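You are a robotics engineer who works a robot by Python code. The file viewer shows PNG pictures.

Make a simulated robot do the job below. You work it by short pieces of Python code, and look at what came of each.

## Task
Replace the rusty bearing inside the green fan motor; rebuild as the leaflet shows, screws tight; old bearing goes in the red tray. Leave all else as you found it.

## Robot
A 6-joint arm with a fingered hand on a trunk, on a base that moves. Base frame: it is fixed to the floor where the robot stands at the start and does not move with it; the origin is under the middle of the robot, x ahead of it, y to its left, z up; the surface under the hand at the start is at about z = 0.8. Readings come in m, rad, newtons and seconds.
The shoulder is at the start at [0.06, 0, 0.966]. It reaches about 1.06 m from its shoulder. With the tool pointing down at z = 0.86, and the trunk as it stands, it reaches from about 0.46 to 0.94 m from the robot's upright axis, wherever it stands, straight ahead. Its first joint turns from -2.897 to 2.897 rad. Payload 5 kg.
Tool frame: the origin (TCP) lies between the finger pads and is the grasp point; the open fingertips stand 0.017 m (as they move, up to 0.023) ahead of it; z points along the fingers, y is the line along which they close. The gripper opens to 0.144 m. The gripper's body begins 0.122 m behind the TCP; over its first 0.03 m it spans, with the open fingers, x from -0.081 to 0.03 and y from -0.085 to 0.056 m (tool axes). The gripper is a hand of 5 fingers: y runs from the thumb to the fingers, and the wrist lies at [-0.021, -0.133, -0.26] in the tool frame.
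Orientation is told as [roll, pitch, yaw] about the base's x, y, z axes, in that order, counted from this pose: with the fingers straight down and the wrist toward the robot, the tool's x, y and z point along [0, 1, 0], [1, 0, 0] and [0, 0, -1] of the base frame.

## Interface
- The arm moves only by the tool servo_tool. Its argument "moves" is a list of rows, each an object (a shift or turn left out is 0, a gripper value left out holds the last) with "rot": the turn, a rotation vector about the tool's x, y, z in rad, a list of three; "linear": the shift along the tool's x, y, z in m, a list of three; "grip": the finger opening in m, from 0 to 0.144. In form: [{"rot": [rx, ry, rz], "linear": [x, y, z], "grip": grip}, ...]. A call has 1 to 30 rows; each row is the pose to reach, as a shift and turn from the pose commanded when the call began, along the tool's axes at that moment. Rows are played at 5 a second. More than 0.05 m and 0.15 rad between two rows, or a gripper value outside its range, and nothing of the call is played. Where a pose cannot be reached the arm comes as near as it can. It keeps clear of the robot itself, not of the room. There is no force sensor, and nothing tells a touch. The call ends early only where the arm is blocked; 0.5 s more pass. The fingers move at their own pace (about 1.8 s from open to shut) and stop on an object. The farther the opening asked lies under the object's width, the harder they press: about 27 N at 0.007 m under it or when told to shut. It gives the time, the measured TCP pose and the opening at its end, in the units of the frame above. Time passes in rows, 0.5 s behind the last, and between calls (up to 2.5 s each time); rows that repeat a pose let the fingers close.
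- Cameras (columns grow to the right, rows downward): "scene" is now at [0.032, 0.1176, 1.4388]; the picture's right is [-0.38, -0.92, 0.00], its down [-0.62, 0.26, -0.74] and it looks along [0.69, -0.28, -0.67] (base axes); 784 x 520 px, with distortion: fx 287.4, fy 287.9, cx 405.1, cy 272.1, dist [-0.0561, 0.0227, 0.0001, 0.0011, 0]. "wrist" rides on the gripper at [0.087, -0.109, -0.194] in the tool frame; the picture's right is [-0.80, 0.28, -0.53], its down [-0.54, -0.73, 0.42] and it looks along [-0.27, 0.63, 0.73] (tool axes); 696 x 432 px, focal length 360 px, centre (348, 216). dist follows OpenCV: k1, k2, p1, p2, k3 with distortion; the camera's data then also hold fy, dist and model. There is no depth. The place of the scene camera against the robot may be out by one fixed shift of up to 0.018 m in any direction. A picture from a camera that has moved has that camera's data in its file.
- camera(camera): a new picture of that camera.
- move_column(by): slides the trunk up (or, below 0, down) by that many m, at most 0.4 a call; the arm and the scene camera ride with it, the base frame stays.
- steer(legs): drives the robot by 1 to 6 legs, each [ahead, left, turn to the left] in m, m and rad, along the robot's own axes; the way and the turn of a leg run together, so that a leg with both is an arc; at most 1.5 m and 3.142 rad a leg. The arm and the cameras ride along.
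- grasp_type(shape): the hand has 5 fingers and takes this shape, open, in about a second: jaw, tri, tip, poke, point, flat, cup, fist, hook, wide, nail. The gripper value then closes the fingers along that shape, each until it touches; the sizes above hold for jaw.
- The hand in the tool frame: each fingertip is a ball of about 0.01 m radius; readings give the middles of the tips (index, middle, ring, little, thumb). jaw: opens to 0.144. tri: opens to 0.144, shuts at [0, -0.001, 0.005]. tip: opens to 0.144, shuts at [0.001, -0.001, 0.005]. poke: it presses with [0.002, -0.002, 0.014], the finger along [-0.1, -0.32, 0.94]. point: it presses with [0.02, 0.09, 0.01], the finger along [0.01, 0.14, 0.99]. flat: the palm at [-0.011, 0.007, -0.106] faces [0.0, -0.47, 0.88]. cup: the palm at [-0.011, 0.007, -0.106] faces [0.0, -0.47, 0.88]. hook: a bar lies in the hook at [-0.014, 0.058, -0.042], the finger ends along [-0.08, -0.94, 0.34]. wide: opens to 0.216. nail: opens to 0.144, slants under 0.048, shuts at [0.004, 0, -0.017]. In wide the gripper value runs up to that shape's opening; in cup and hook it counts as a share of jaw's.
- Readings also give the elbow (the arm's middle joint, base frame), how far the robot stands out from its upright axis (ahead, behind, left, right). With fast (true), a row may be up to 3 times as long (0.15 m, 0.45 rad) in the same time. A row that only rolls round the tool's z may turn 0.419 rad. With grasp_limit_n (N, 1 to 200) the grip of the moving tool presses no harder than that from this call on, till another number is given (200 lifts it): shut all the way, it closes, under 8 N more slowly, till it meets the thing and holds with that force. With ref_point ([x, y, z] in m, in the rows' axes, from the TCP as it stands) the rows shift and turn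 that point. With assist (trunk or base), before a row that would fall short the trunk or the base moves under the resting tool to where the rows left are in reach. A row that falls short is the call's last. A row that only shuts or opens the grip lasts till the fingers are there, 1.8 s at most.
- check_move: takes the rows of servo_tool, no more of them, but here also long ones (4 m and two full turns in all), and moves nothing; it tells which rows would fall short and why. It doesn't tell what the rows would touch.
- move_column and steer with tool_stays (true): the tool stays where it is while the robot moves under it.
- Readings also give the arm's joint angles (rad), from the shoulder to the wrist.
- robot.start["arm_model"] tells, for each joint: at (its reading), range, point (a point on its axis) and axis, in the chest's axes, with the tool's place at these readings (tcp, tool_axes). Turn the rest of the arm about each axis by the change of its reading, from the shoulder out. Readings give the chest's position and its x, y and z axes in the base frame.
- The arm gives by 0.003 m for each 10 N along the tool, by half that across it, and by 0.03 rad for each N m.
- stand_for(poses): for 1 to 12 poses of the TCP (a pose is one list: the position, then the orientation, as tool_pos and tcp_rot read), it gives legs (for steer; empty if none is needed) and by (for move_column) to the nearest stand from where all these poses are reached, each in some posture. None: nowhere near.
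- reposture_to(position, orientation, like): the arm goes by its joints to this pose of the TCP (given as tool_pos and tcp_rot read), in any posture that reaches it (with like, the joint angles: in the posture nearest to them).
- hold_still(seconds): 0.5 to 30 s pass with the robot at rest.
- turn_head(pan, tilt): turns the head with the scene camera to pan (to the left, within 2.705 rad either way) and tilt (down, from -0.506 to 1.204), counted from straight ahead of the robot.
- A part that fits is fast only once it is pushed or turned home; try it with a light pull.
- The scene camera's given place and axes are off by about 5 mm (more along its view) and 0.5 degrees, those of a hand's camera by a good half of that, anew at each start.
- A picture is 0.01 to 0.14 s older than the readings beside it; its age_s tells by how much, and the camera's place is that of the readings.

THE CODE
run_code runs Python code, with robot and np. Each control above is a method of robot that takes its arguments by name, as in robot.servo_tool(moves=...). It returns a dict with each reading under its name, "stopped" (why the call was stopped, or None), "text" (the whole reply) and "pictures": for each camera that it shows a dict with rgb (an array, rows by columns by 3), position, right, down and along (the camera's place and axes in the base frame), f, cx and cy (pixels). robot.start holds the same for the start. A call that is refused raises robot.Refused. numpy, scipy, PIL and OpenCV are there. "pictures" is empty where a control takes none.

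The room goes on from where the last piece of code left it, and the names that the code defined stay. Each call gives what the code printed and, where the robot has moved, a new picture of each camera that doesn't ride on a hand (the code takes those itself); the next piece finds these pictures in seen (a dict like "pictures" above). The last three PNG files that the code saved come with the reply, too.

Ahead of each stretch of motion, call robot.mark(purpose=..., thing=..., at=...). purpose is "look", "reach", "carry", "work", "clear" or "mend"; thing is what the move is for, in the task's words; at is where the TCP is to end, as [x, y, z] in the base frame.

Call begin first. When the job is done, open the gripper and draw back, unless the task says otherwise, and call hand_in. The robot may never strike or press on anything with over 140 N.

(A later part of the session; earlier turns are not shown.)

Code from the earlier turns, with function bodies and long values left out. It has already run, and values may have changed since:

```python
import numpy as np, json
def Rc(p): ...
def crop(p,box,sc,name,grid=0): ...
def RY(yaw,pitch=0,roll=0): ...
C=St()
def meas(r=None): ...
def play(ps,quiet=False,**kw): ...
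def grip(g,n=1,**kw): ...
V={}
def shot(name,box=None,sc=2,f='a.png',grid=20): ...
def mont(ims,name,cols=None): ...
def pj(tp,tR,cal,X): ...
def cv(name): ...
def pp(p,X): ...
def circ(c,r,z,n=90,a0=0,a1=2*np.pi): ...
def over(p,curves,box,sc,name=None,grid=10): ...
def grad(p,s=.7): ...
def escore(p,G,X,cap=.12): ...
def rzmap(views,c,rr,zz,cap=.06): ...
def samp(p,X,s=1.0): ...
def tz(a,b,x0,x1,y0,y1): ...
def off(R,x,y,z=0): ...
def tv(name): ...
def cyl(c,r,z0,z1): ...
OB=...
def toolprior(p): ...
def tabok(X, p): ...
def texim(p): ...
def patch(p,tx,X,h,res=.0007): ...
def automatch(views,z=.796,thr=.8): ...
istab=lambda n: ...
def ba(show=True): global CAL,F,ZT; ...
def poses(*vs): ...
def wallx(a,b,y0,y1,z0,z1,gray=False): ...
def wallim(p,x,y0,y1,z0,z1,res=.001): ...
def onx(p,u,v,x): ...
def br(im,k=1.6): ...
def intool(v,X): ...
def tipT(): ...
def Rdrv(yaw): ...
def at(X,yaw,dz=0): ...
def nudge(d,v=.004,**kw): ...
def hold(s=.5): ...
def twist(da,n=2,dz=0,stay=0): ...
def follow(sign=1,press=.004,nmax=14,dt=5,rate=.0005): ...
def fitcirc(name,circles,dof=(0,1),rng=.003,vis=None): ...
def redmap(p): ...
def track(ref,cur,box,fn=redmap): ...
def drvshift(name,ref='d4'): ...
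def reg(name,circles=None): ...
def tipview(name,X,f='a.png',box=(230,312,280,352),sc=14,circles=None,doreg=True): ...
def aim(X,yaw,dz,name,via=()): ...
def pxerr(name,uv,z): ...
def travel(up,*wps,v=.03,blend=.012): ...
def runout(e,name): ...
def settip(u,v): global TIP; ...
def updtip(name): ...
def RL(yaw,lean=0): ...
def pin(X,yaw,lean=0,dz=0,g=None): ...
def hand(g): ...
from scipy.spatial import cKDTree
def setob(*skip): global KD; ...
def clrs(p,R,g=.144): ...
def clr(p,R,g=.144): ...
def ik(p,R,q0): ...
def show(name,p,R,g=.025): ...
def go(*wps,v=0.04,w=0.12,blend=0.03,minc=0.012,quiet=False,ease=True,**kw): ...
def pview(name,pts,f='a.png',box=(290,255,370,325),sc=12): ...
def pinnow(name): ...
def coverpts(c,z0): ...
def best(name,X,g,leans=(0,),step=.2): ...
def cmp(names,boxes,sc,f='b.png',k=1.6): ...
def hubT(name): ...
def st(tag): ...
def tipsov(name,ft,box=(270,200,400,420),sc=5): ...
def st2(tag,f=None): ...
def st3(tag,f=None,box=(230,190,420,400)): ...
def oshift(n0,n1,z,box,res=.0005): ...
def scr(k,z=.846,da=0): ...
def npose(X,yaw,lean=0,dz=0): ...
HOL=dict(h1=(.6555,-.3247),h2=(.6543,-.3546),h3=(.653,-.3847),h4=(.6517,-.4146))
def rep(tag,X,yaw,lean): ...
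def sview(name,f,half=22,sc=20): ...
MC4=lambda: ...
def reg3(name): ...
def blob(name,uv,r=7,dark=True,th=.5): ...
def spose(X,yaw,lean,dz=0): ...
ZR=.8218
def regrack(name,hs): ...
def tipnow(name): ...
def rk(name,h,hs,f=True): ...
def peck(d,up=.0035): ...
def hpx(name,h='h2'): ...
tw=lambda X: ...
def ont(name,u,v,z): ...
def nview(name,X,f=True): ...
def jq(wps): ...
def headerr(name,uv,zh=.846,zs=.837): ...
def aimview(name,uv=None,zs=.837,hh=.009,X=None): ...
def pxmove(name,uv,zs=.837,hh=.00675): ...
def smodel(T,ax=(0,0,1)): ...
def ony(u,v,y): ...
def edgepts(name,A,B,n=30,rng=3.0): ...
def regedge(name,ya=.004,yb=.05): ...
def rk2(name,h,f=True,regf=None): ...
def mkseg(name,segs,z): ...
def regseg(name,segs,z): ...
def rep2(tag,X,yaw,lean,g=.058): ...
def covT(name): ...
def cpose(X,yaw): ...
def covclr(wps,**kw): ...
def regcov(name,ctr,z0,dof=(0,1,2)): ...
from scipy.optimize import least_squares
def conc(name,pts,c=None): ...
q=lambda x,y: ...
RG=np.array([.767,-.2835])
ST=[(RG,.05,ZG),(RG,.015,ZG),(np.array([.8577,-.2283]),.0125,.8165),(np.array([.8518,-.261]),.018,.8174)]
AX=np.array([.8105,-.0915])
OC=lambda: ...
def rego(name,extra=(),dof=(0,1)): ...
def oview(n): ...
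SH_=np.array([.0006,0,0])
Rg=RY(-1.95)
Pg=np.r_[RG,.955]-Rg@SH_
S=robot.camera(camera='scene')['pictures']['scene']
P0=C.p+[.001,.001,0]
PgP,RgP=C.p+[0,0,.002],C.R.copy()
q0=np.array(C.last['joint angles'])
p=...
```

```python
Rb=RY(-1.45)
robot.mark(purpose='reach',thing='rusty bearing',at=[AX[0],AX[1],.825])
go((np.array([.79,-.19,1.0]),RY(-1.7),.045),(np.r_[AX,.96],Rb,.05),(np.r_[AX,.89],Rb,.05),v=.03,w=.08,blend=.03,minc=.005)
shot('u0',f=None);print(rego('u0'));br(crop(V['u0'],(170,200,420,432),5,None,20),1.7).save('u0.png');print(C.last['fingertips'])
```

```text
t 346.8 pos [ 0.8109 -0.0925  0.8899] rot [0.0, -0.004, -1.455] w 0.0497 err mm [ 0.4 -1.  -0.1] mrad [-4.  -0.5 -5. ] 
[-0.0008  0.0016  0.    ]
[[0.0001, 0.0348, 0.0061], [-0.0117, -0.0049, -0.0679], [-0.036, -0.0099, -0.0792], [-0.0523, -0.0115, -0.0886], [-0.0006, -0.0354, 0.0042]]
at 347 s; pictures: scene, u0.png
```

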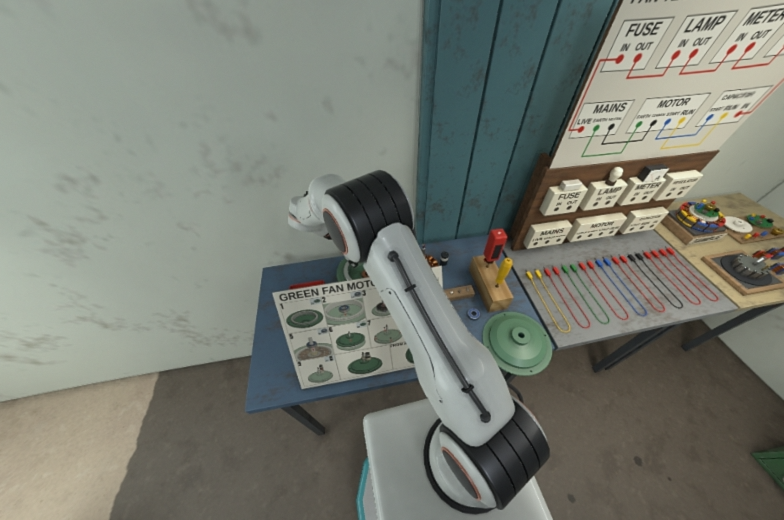

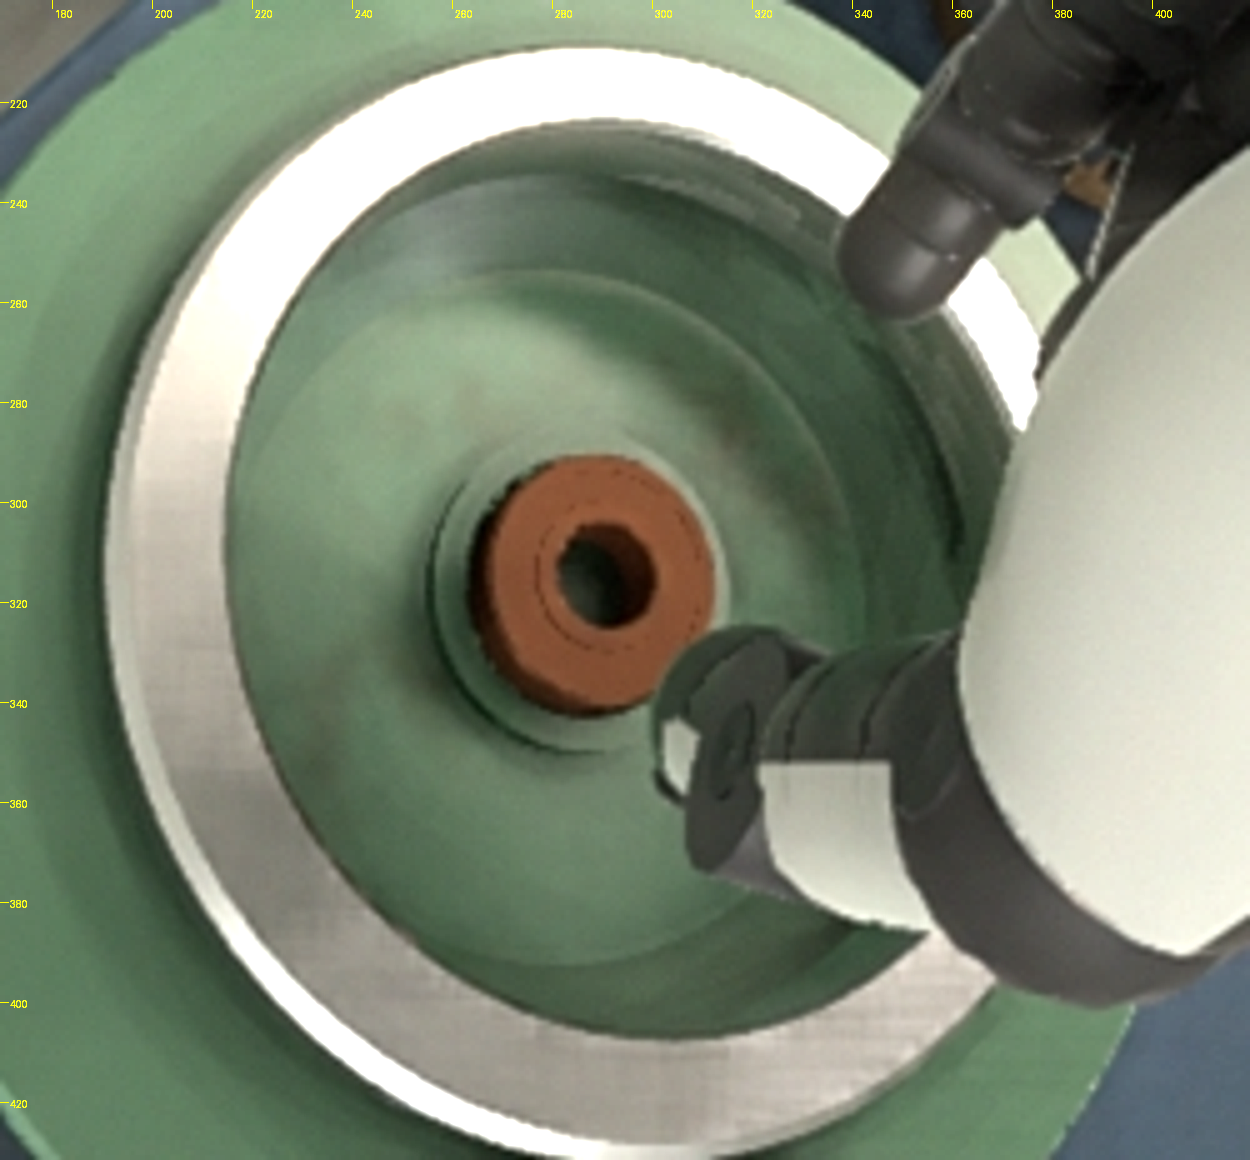

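```python
q=lambda x,y:(170+x/5-.5,200+y/5-.5)
for tag,pts in(('bear top',[(598,455),(492,578),(714,578),(600,703),(520,492),(680,490),(525,668)]),('bear foot',[(470,585),(590,717),(497,672),(485,520),(540,705)]),('bore top',[(606,521),(557,575),(656,578),(608,629)]),('seat top',[(437,590),(590,748),(730,590),(590,433),(475,700),(465,490),(690,480)]),('seat foot',[(428,590),(585,756),(470,710),(450,505)]),('floor edge',[(550,270),(865,630),(570,965),(300,372),(740,350),(750,897)]),('rotor in bot',[(560,175),(800,275),(960,520),(400,215),(910,400)]),('rotor in top',[(600,118),(226,540),(670,1040),(330,225),(380,900),(900,950),(830,200)])):
    print(tag,conc('u0',[q(*a) for a in pts]))
```

```text
bear top (array([0.0197, 0.8149]), 0.34)
bear foot (array([0.0206, 0.8077]), 0.35)
bore top (array([0.0086, 0.8152]), 0.1)
seat top (array([0.0259, 0.8083]), 0.47)
seat foot (array([0.0259, 0.8035]), 0.38)
floor edge (array([0.0569, 0.8021]), 0.52)
rotor in bot (array([0.0667, 0.8209]), 0.78)
rotor in top (array([0.0671, 0.8434]), 1.11)
at 347 s; pictures: none, as the robot has not moved
```

```python
S=V['sa5'];mp,mR=S['mp'],S['mR'];tw=lambda X:mp+np.atleast_2d(X)@mR.T
cur=[tw([[.004,y,z] for y in np.arange(-.08,.081,.01)]) for z in(-.004,-.017,-.03,-.04,-.05,-.06)]
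a=br(over(S,cur,(370,150,480,220),12,None,10),1.6);a.save('sa5b.png')
ims=[]
for n in('n8','n9','u0'):
    cur=[np.array([[.013,y,z] for y in np.r_[np.arange(-.09,-.025,.01),np.arange(.03,.091,.01)]]) for z in(0,-.01,-.02,-.03,-.04,-.05)]
    ims.append(br(over(tv(n),cur,(280,150,420,432),3.4,None,20),1.8))
mont(ims,'fing.png')
```

```text
at 347 s; pictures: sa5b.png, fing.png
```

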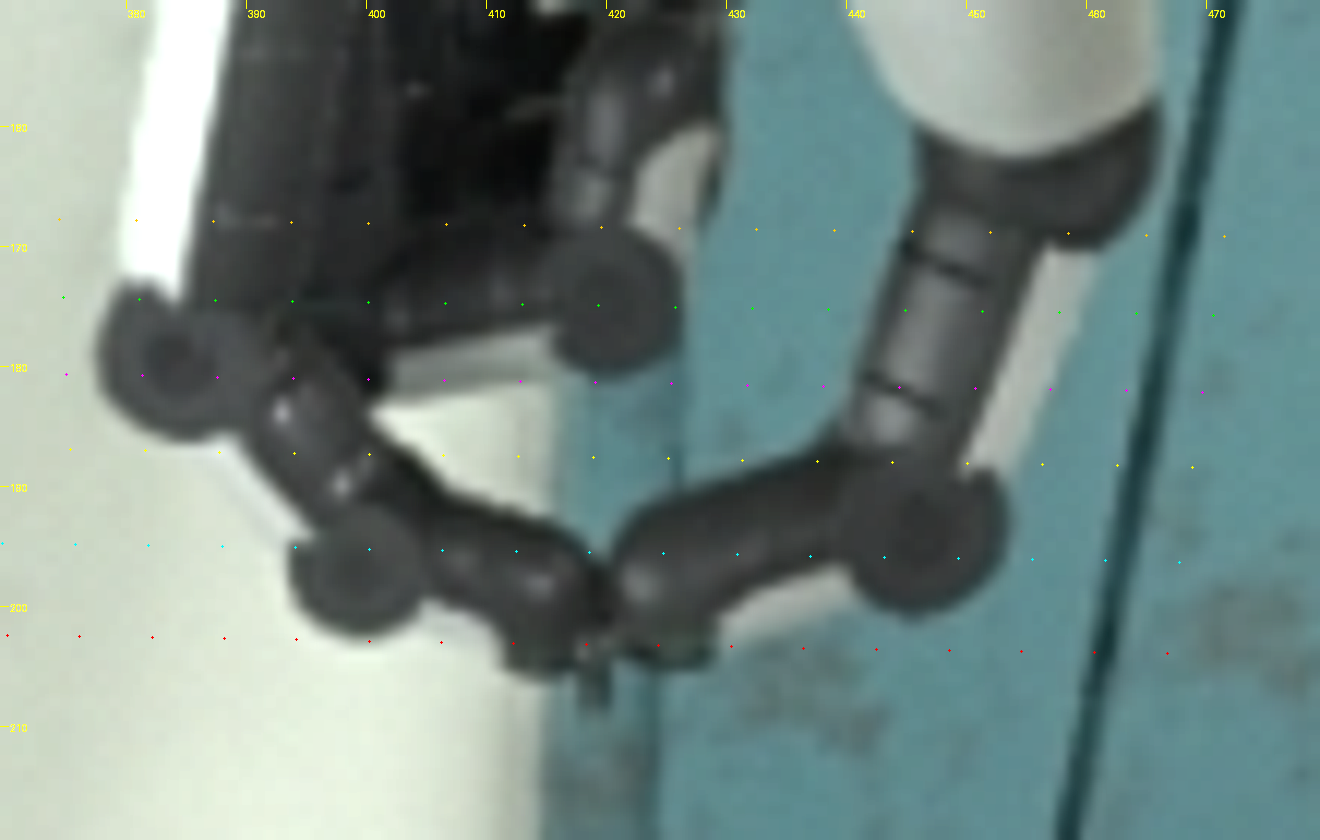

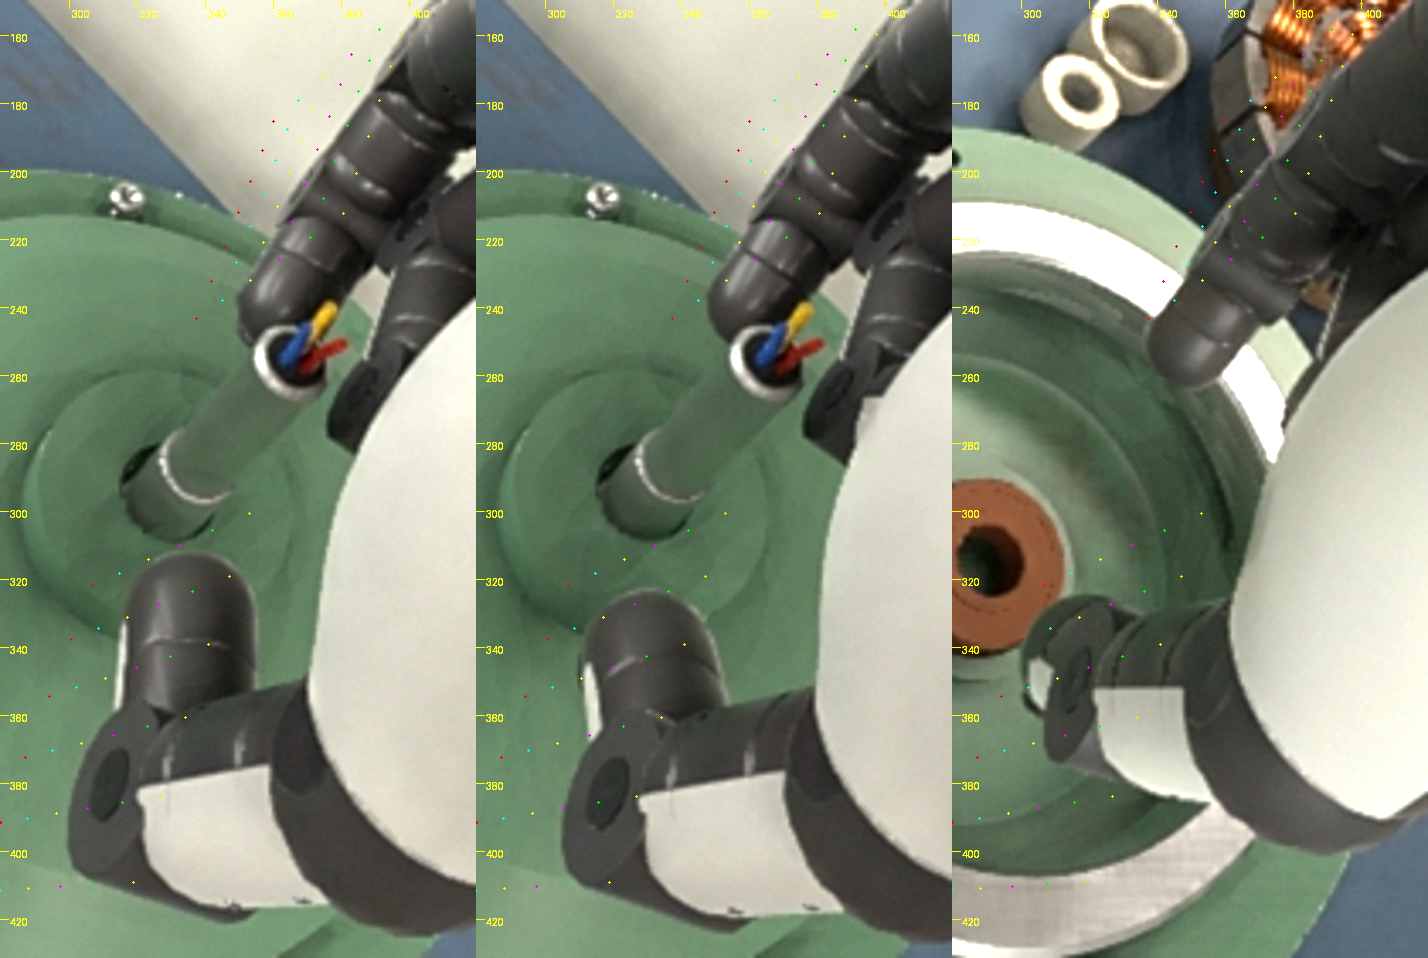

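```python
def rayT(name,u,v):
    p=tv(name);d=Rc(p)@np.array([(u-p['cx'])/p['f'],(v-p['cy'])/p['f'],1]);return np.array(p['position']),d/np.linalg.norm(d)
def triS(wuv,suv,wn='a5',sn='sa5',so=(0,1.3)):
    S=V[sn];o,d=rayT(wn,*wuv)
    f=lambda t:(pp(S,S['mp']+S['mR']@(o+d*t[0])).ravel()+so-suv)
    r_=least_squares(f,[.2]);return ((o+d*r_.x[0])*1000).round(1),r_.fun.round(1)
mont([br(crop(V[n],(290,150,410,420),4,None,10),2.0) for n in('a5','n12','a0')],'fing2.png')
```

```text
at 347 s; pictures: fing2.png
```

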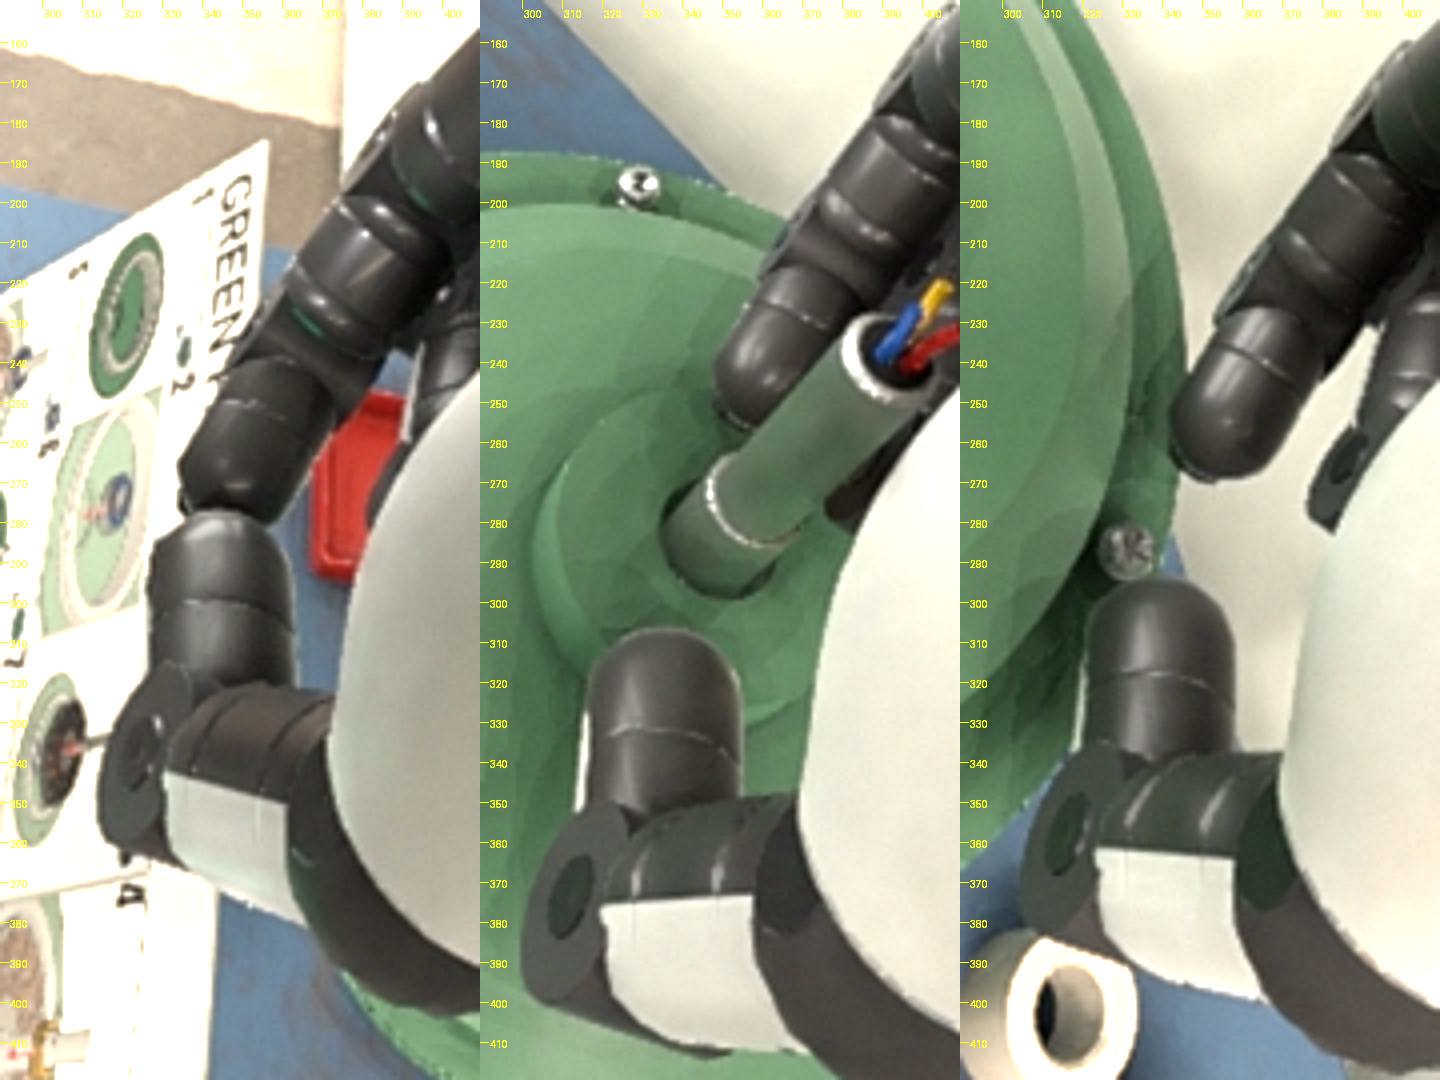

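```python
ip,res=triS((324.8,337.5),(446,193.7));print('thumb IP shut',ip,res)
dip,res=triS((351,237),(399,196.7));print('idx DIP shut',dip,res)
pip,res=triS((383,184),(384,179.5));print('idx PIP shut',pip,res)
def onx(uv,x):
    o,d=rayT('a5',*uv);return ((o+d*(x-o[0])/d[0])*1000).round(1)
for x in(.008,.010,.012,.014):
    print(x,'IP .04',onx((312,373.5),x),'IP .02',onx((316.5,358),x),'DIP .04',onx((364,211),x),'PIP .04',onx((394,165),x))
```

```text
thumb IP shut [  9.7 -43.  -25. ] [-0.1 -0.1]
idx DIP shut [ 11.7  28.5 -16.3] [2.  1.9]
idx PIP shut [ 16.2  54.3 -47.5] [0.2 0.2]
0.008 IP .04 [  8.  -60.6 -20.8] IP .02 [  8.  -52.5 -19.7] DIP .04 [  8.   56.8 -13.6] PIP .04 [  8.   89.  -37.5]
0.01 IP .04 [ 10.  -61.9 -25.3] IP .02 [ 10.  -54.  -24.3] DIP .04 [ 10.   52.4 -18.4] PIP .04 [ 10.   83.8 -41.6]
0.012 IP .04 [ 12.  -63.2 -29.8] IP .02 [ 12.  -55.6 -28.9] DIP .04 [ 12.   48.1 -23.1] PIP .04 [ 12.   78.6 -45.7]
0.014 IP .04 [ 14.  -64.6 -34.4] IP .02 [ 14.  -57.1 -33.4] DIP .04 [ 14.   43.7 -27.8] PIP .04 [ 14.   73.4 -49.8]
at 347 s; pictures: none, as the robot has not moved
```

```python
r=robot.grasp_type(shape='tri');C.last=r;C.g=.144
BT=.815
def bst(tag,f=None,extra=True):
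    r=C.last;shot(tag,f=None);D=rego(tag,dof=(0,1,2));p=cv(tag)
    ft=np.array(r['fingertips'])[[0,1,4]];W=p['tp']+ft@p['tR'].T;V[tag]['ft']=ft
    print('  ',tag,'w',r['gripper_width'],'D',(D*1000).round(1),'axis in tool',(intool(tag,np.r_[AX,BT])*1000).round(1),'rho',(np.linalg.norm(W[:,:2]-AX,axis=1)*1000).round(1),'above top',((W[:,2]-BT)*1000).round(1),'ft',(ft*1000).round(1).tolist())
    if f: br(over(p,[circ(AX,.02,BT,50),circ(AX,.0086,BT,24),circ(AX,.026,.808,60)],(280,230,390,345),9,None,10),1.9).save(f)
Pb=np.r_[AX,.8265]-Rb@np.array([0,.0015,0])+[.0004,-.0006,0]
play([(C.p,C.R,.05)])
go((Pb+[0,0,.03],Rb,.048),(Pb,Rb,.046),v=.012,blend=.01,minc=0,grasp_limit_n=10)
bst('u1','u1.png')
```

```text
t 350.2 pos [ 0.8091 -0.0934  0.89  ] rot [0.0, -0.002, -1.455] w 0.0492 err mm [-1.4 -1.9  0. ] mrad [-2.  -0.2 -5. ] 
t 352.1 pos [ 0.81   -0.0909  0.8269] rot [0.0, -0.006, -1.455] w 0.0462 err mm [-0.7 -0.3  0.4] mrad [-6.  -0.7 -5. ] 
   u1 w 0.0462 D [0.3 1.7 0.3] axis in tool [ 0.3  1.9 12.6] rho [33.1 33.1 36.8] above top [7.3 7.3 8.8] ft [[11.6, 33.1, 5.5], [-12.1, 32.6, 5.5], [0.6, -34.8, 3.5]]
at 352 s; pictures: scene, u1.png
```

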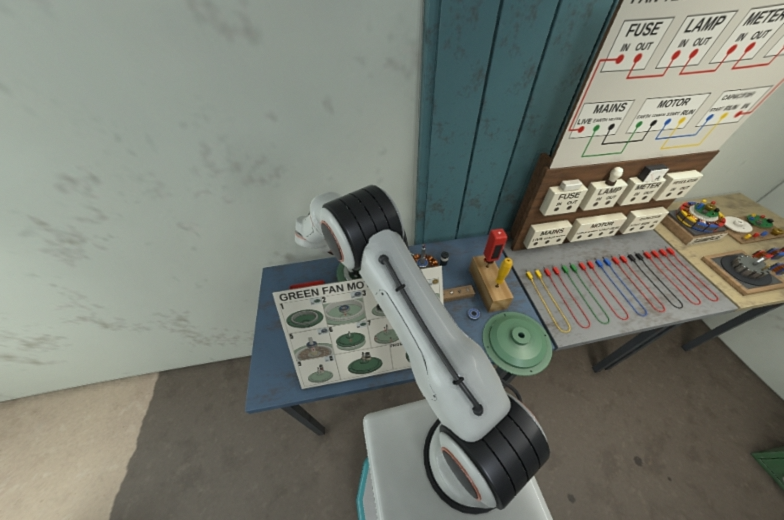

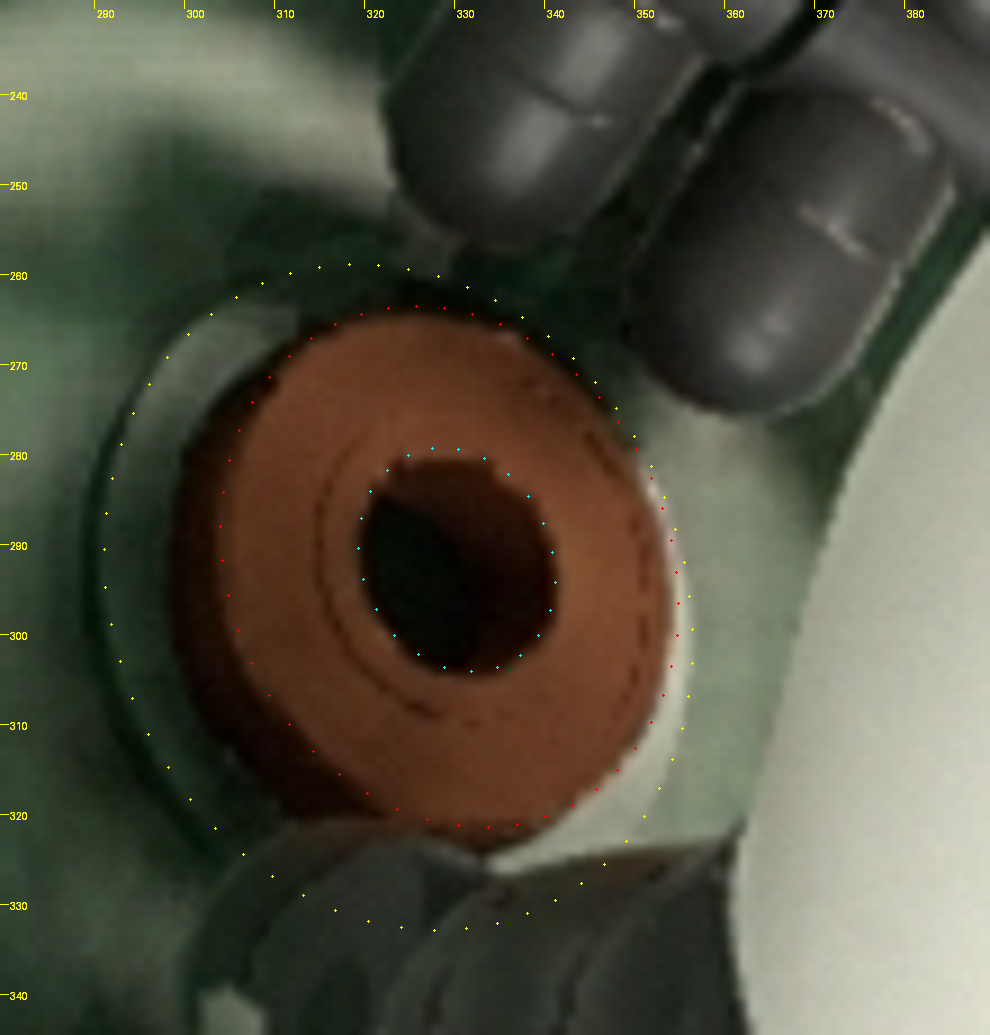

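```python
P0=C.p.copy()
play([(P0+[0,0,z],C.R,.046) for z in(-.003,-.006,-.008)])
bst('u2','u2.png')
```

```text
t 353.2 pos [ 0.8106 -0.0886  0.8217] rot [0.0, -0.018, -1.451] w 0.0459 err mm [-0.1  2.   3.2] mrad [-17.9  -2.2  -1. ] 
   u2 w 0.0459 D [ 0.1  1.1 -0.1] axis in tool [-0.7  3.5  6.8] rho [32.1 31.2 38.3] above top [1.8 2.1 2.7] ft [[11.6, 33.1, 5.5], [-13.3, 32.0, 5.2], [0.6, -34.8, 3.5]]
at 353 s; pictures: scene, u2.png
```

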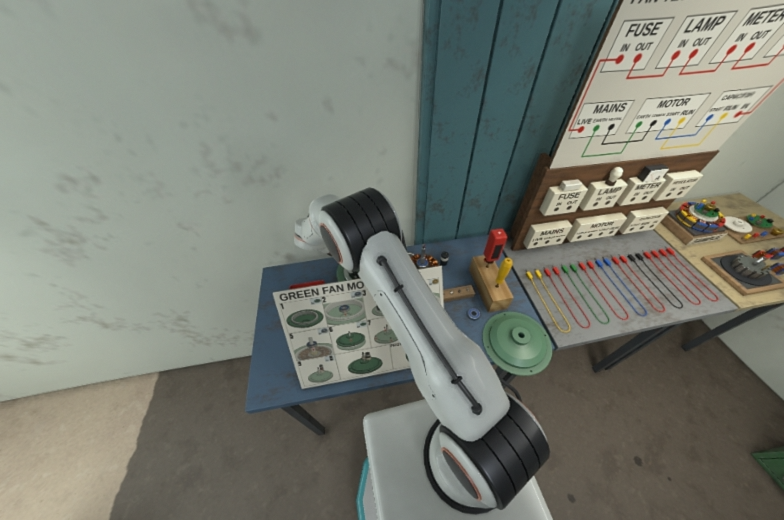

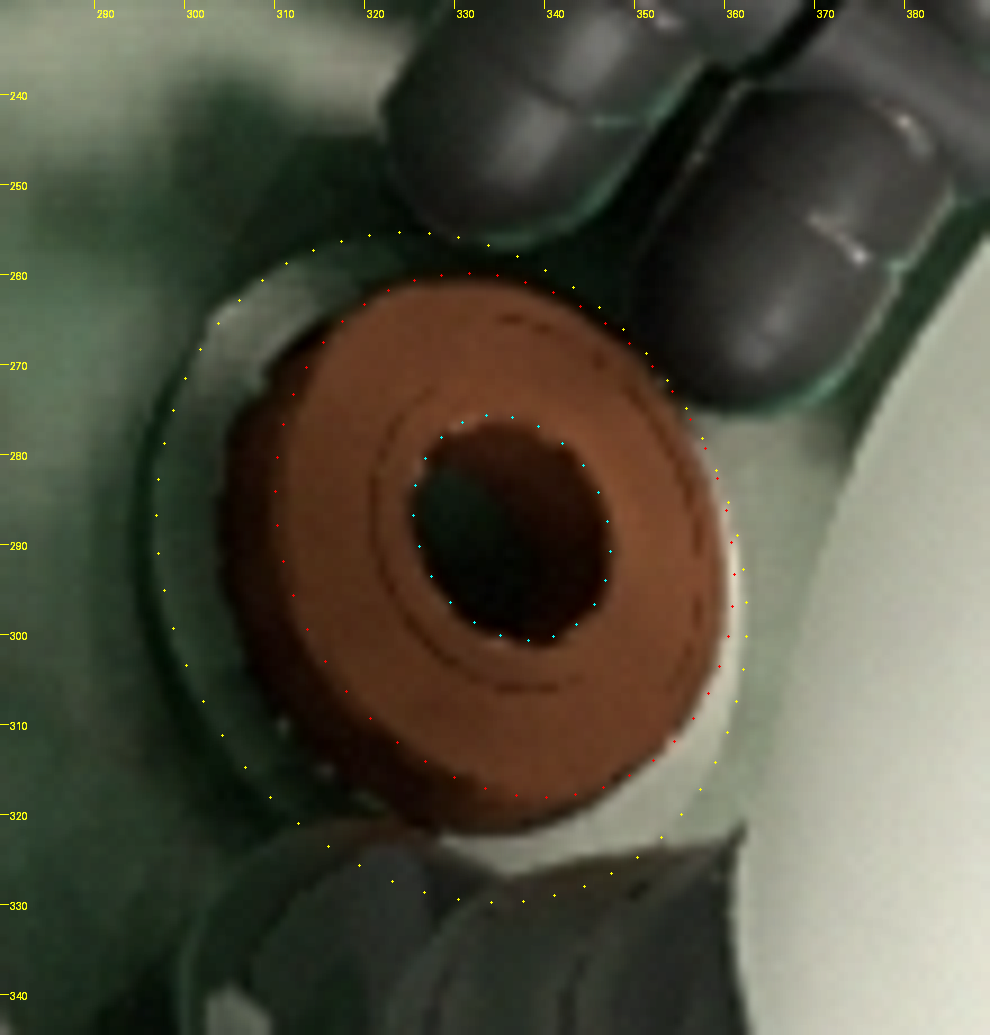

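```python
P0=C.p+Rb@np.array([-.0005,.0015,-.001])
play([(P0,C.R,.039)],grasp_limit_n=8)
bst('u3')
grip(.0345)
bst('u4','u4.png')
```

```text
t 353.9 pos [ 0.8091 -0.0912  0.8221] rot [-0.002, -0.019, -1.454] w 0.042 err mm [-1.3  1.   2.6] mrad [-19.1  -0.3  -4. ] 
   u3 w 0.042 D [ 0.3 -0.4 -2.1] axis in tool [ 1.1 -0.6  4.7] rho [32.4 33.3 24.6] above top [ 0.1 -1.   0.9] ft [[12.0, 29.9, 5.2], [-12.5, 29.8, 6.3], [1.1, -25.2, 3.3]]
t 354.6 pos [ 0.809  -0.0911  0.8221] rot [0.0, -0.02, -1.455] w 0.0415 err mm [-1.4  1.1  2.6] mrad [-19.9  -2.4  -5. ] 
   u4 w 0.0415 D [ 0.2 -0.5 -2.5] axis in tool [ 1.3 -0.7  4.3] rho [32.4 33.5 24.5] above top [-0.3 -1.3  0.5] ft [[12.0, 29.9, 5.2], [-12.5, 29.8, 6.3], [1.1, -25.2, 3.3]]
at 355 s; pictures: scene, u4.png
```

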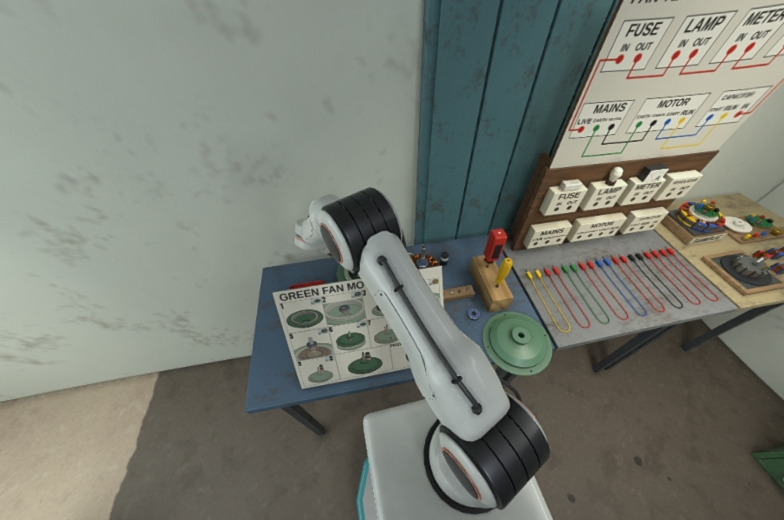

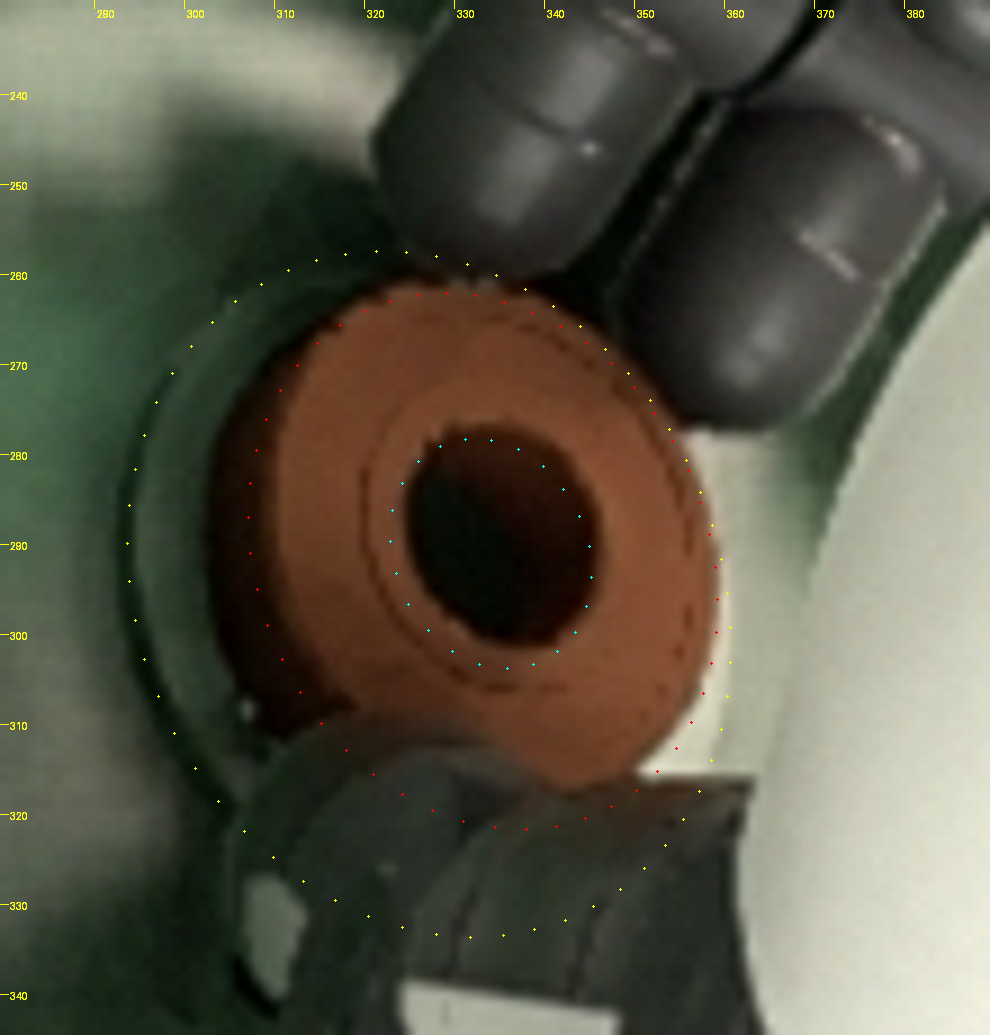

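```python
robot.mark(purpose='carry',thing='rusty bearing',at=(C.p+[0,0,.06]).tolist())
P0=C.p.copy()
play([(P0+[0,0,z],C.R,.0345) for z in(.002,.004,.006,.008)])
bst('u5','u5.png')
```

```text
t 355.9 pos [ 0.8089 -0.0919  0.829 ] rot [0.001, -0.001, -1.456] w 0.0353 err mm [-1.5  0.3  1.5] mrad [-0.9 -1.1 -6. ] 
   u5 w 0.0353 D [ 0.2  2.4 -0.1] axis in tool [ 0.2  1.5 13.8] rho [26.7 26.8 25.7] above top [ 8.8  9.6 10.7] ft [[12.0, 25.5, 5.0], [-12.9, 24.8, 4.2], [1.5, -24.2, 3.0]]
at 356 s; pictures: scene, u5.png
```

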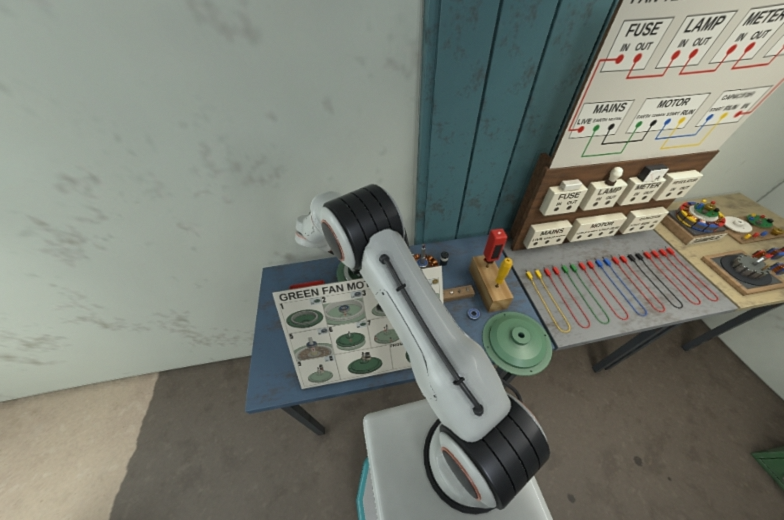

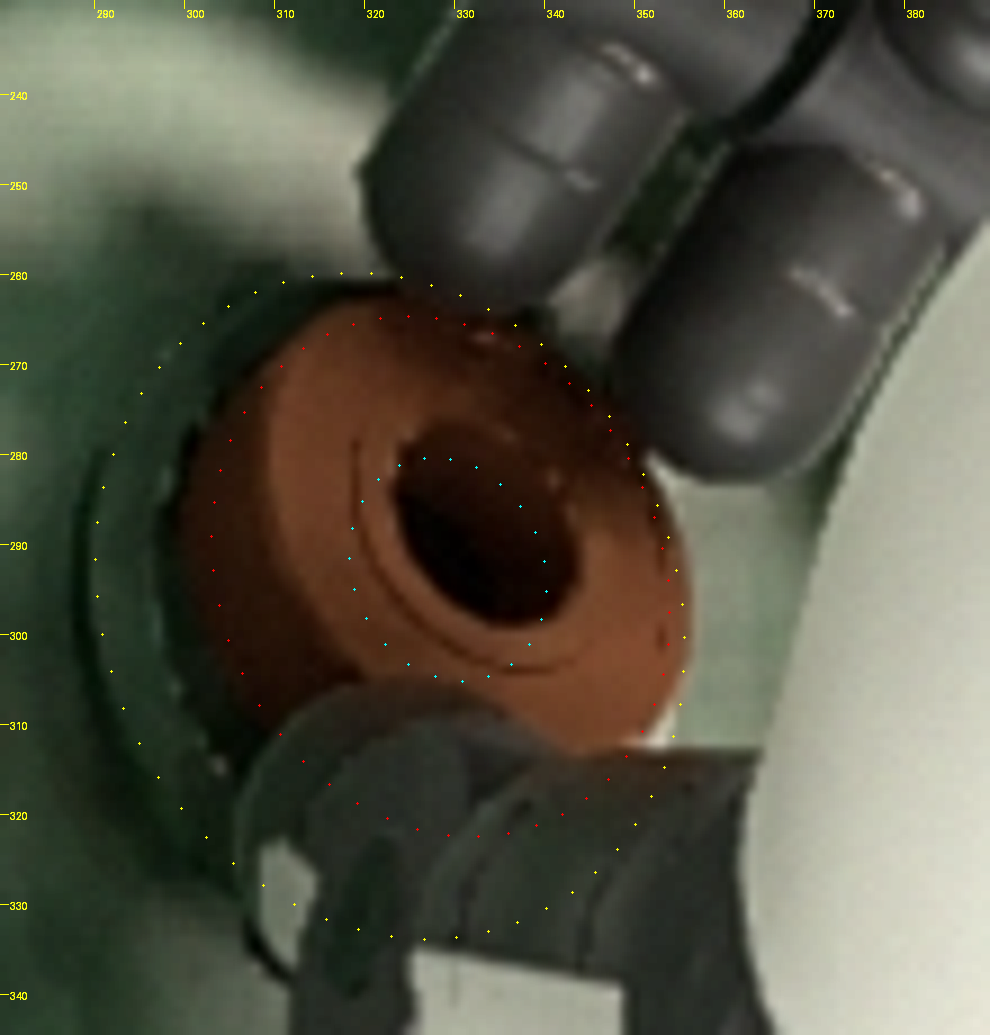

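```python
def bcurves(c,ax,n=60):
    ax=np.array(ax,float);ax/=np.linalg.norm(ax);a=np.cross([0,1,0],ax);a/=np.linalg.norm(a);b=np.cross(ax,a);t=np.linspace(0,2*np.pi,n,endpoint=False)[:,None];ring=np.cos(t)*a+np.sin(t)*b
    return [c+.02*ring,c+.0086*ring,c-.012*ax+.02*ring]
def bfit(name,top,bore,bot,c0,sc=9,org=(280,230)):
    p=cv(name);Q=lambda L:np.array([(org[0]+x/sc-.5,org[1]+y/sc-.5) for x,y in L])
    def f(x):
        cs=bcurves(c0+x[:3]*.001,[x[3],x[4],1],400);out=[]
        for cu,L in zip(cs,(top,bore,bot)):
            if len(L): out+=list(cKDTree(pp(p,cu)).query(Q(L))[0])
        return out
    o=min((least_squares(f,np.r_[0,0,dz,a,b],diff_step=None,x_scale=[1,1,1,.05,.05],method='trf') for dz in(0,4) for a in(-.15,.15) for b in(-.3,0,.3)),key=lambda o:o.cost)
    c=c0+o.x[:3]*.001;ax=np.array([o.x[3],o.x[4],1]);ax/=np.linalg.norm(ax);print('centre-AX',((c-np.r_[AX,BT])*1000).round(1),'axis',ax.round(3),'tilt %.2f'%np.arccos(ax[2]),'rms %.2f'%np.std(o.fun));return c,ax
c,ax=bfit('u5',[(390,296),(268,440),(300,580),(360,668),(692,600),(670,710),(655,462),(300,335)],[(440,421),(396,480),(430,570),(520,626),(582,560),(530,450)],[(178,520),(205,640),(280,735),(195,440)],np.r_[AX,BT])
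p=cv('u5');print('in tool',(p['tR'].T@(c-p['tp'])*1000).round(1),(p['tR'].T@ax).round(2))
br(over(p,bcurves(c,ax),(280,230,390,345),9,None,10),1.9).save('u5f.png')
```

```text
centre-AX [-0.3 -4.3  2. ] axis [ 0.01  -0.239  0.971] tilt 0.24 rms 0.22
in tool [-0.6  5.7 11.7] [-0.02  0.24 -0.97]
at 356 s; pictures: u5f.png
```

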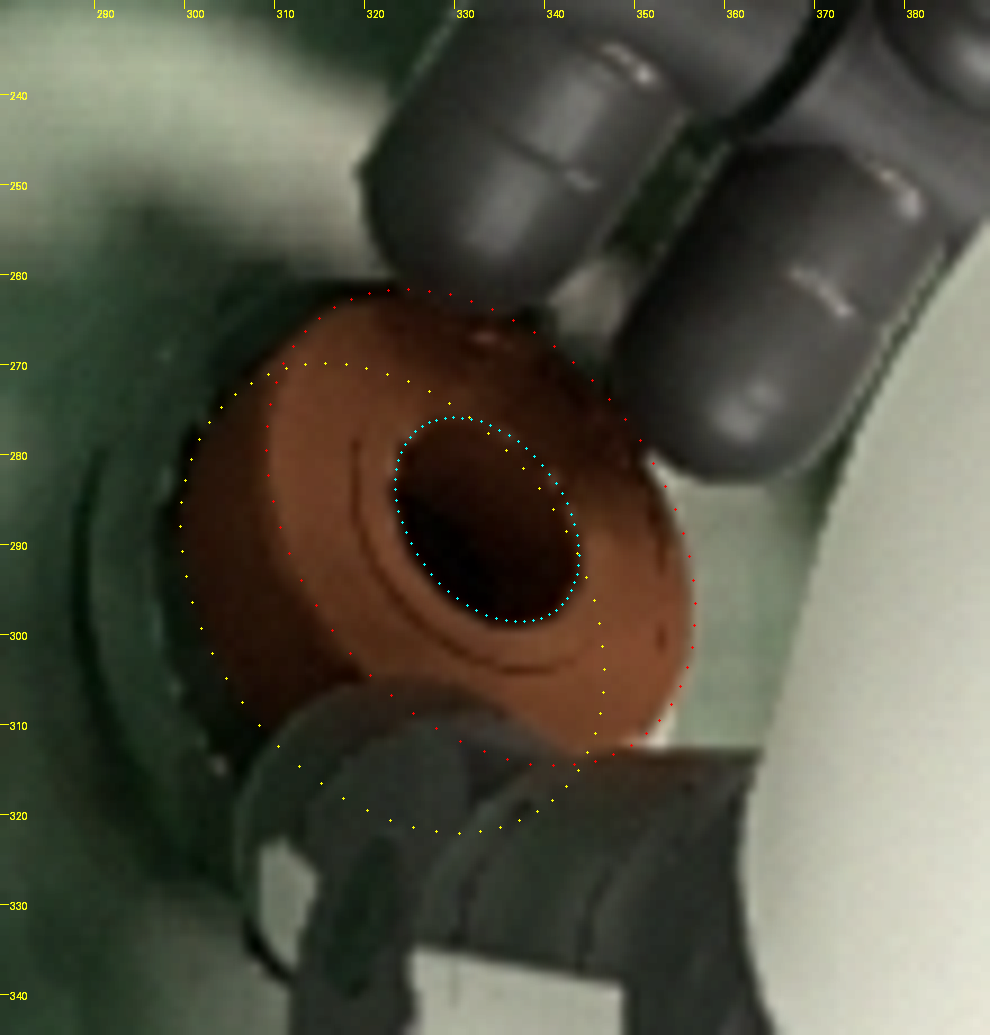

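```python
robot.mark(purpose='mend',thing='rusty bearing',at=(C.p+[0,0,-.008]).tolist())
P1=C.p.copy()
play([(P1+[0,0,-.002],C.R,.046)])
bst('u6')
play([(P1+[0,0,z],C.R,.046) for z in(-.005,-.008,-.009)])
bst('u7','u7.png')
```

```text
t 356.6 pos [ 0.8112 -0.0931  0.8269] rot [0.001, -0.001, -1.456] w 0.0382 err mm [ 0.8 -0.9  1.4] mrad [-0.9 -1.1 -6. ] 
   u6 w 0.0382 D [-0.9  1.  -1.9] axis in tool [ 1.1 -1.5 10. ] rho [32.  32.4 25.2] above top [5.  5.4 6.6] ft [[12.9, 28.3, 5.0], [-13.4, 27.5, 4.6], [0.9, -26.7, 3.3]]
t 357.7 pos [ 0.811  -0.0904  0.824 ] rot [0.001, -0.015, -1.453] w 0.046 err mm [0.6 1.8 5.5] mrad [-14.8  -2.8  -3. ] 
   u7 w 0.046 D [-0.1  1.7 -0.9] axis in tool [-0.   2.3  7.8] rho [30.6 30.1 34.1] above top [3.8 3.9 4.5] ft [[11.6, 30.7, 4.5], [-12.5, 29.8, 4.4], [-0.4, -31.7, 2.8]]
at 358 s; pictures: scene, u7.png
```

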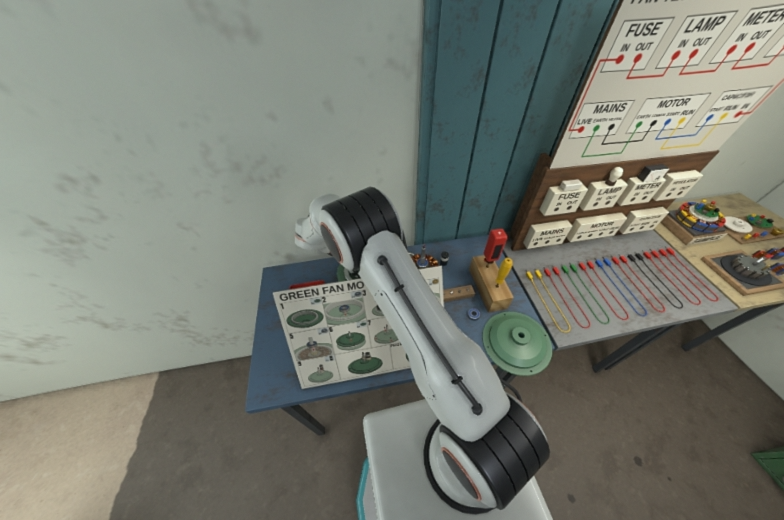

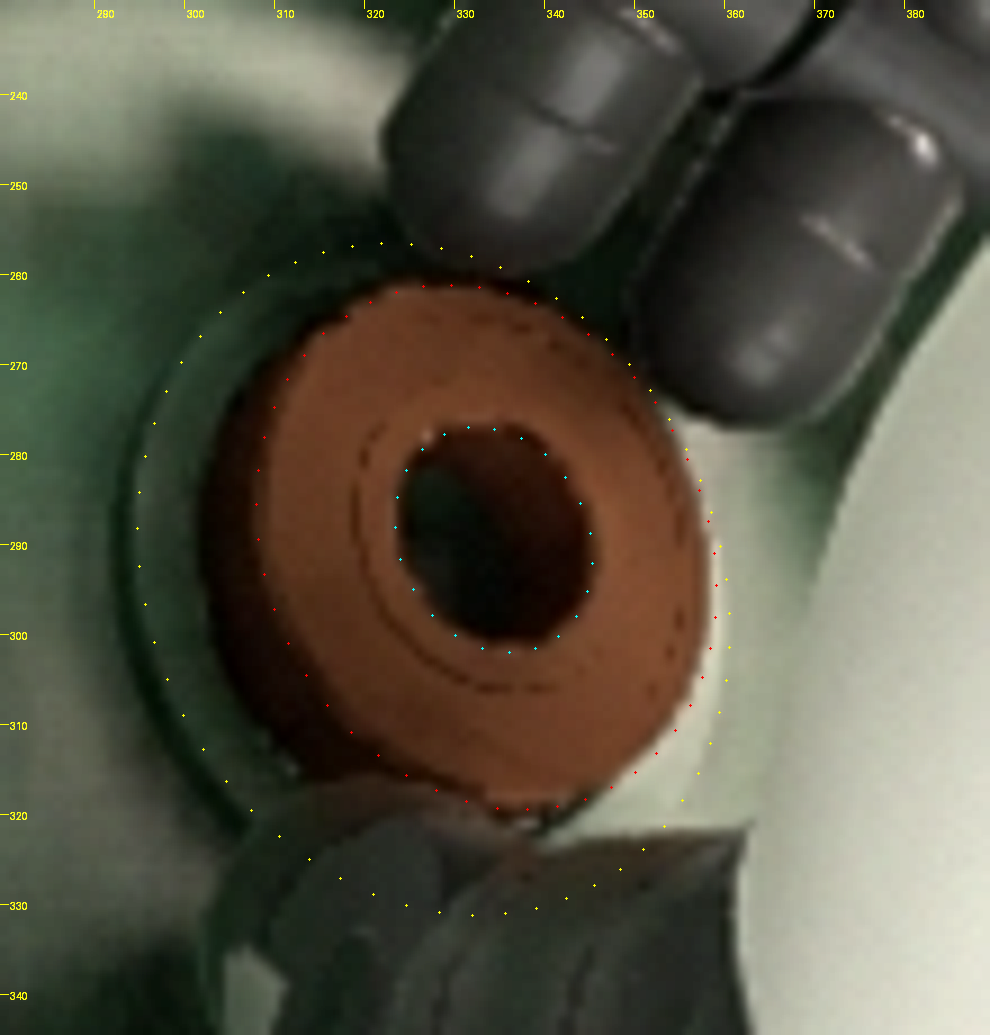

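```python
import inspect
import dis
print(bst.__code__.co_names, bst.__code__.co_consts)
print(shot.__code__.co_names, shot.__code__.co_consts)
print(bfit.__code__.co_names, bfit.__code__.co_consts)
r=bst('u0','u0s.png')
print(r)
from PIL import Image
Image.fromarray(V['u0']['rgb']).resize((1392,864),Image.LANCZOS).save('u0full.png')
```

```text
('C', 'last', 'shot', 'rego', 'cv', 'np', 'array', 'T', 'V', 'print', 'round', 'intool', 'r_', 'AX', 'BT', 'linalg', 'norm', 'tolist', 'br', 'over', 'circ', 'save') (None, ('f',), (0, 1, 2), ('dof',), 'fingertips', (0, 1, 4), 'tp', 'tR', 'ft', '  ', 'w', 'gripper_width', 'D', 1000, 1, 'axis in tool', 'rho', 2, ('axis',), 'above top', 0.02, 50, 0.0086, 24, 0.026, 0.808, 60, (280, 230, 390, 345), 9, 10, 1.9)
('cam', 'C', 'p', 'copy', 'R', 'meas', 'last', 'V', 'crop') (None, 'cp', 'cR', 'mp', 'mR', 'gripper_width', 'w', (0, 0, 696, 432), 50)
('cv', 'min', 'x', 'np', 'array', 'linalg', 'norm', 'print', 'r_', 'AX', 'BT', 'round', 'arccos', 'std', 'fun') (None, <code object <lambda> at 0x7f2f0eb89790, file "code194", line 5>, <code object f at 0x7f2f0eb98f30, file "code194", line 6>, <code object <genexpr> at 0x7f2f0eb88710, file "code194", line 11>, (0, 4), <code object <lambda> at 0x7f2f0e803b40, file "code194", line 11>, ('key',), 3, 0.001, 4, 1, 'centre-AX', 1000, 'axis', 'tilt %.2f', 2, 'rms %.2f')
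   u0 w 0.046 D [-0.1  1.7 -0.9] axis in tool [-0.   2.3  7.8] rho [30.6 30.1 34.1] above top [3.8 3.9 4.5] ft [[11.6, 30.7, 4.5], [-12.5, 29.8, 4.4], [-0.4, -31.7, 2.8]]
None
at 358 s; pictures: u0s.png, u0full.png
```

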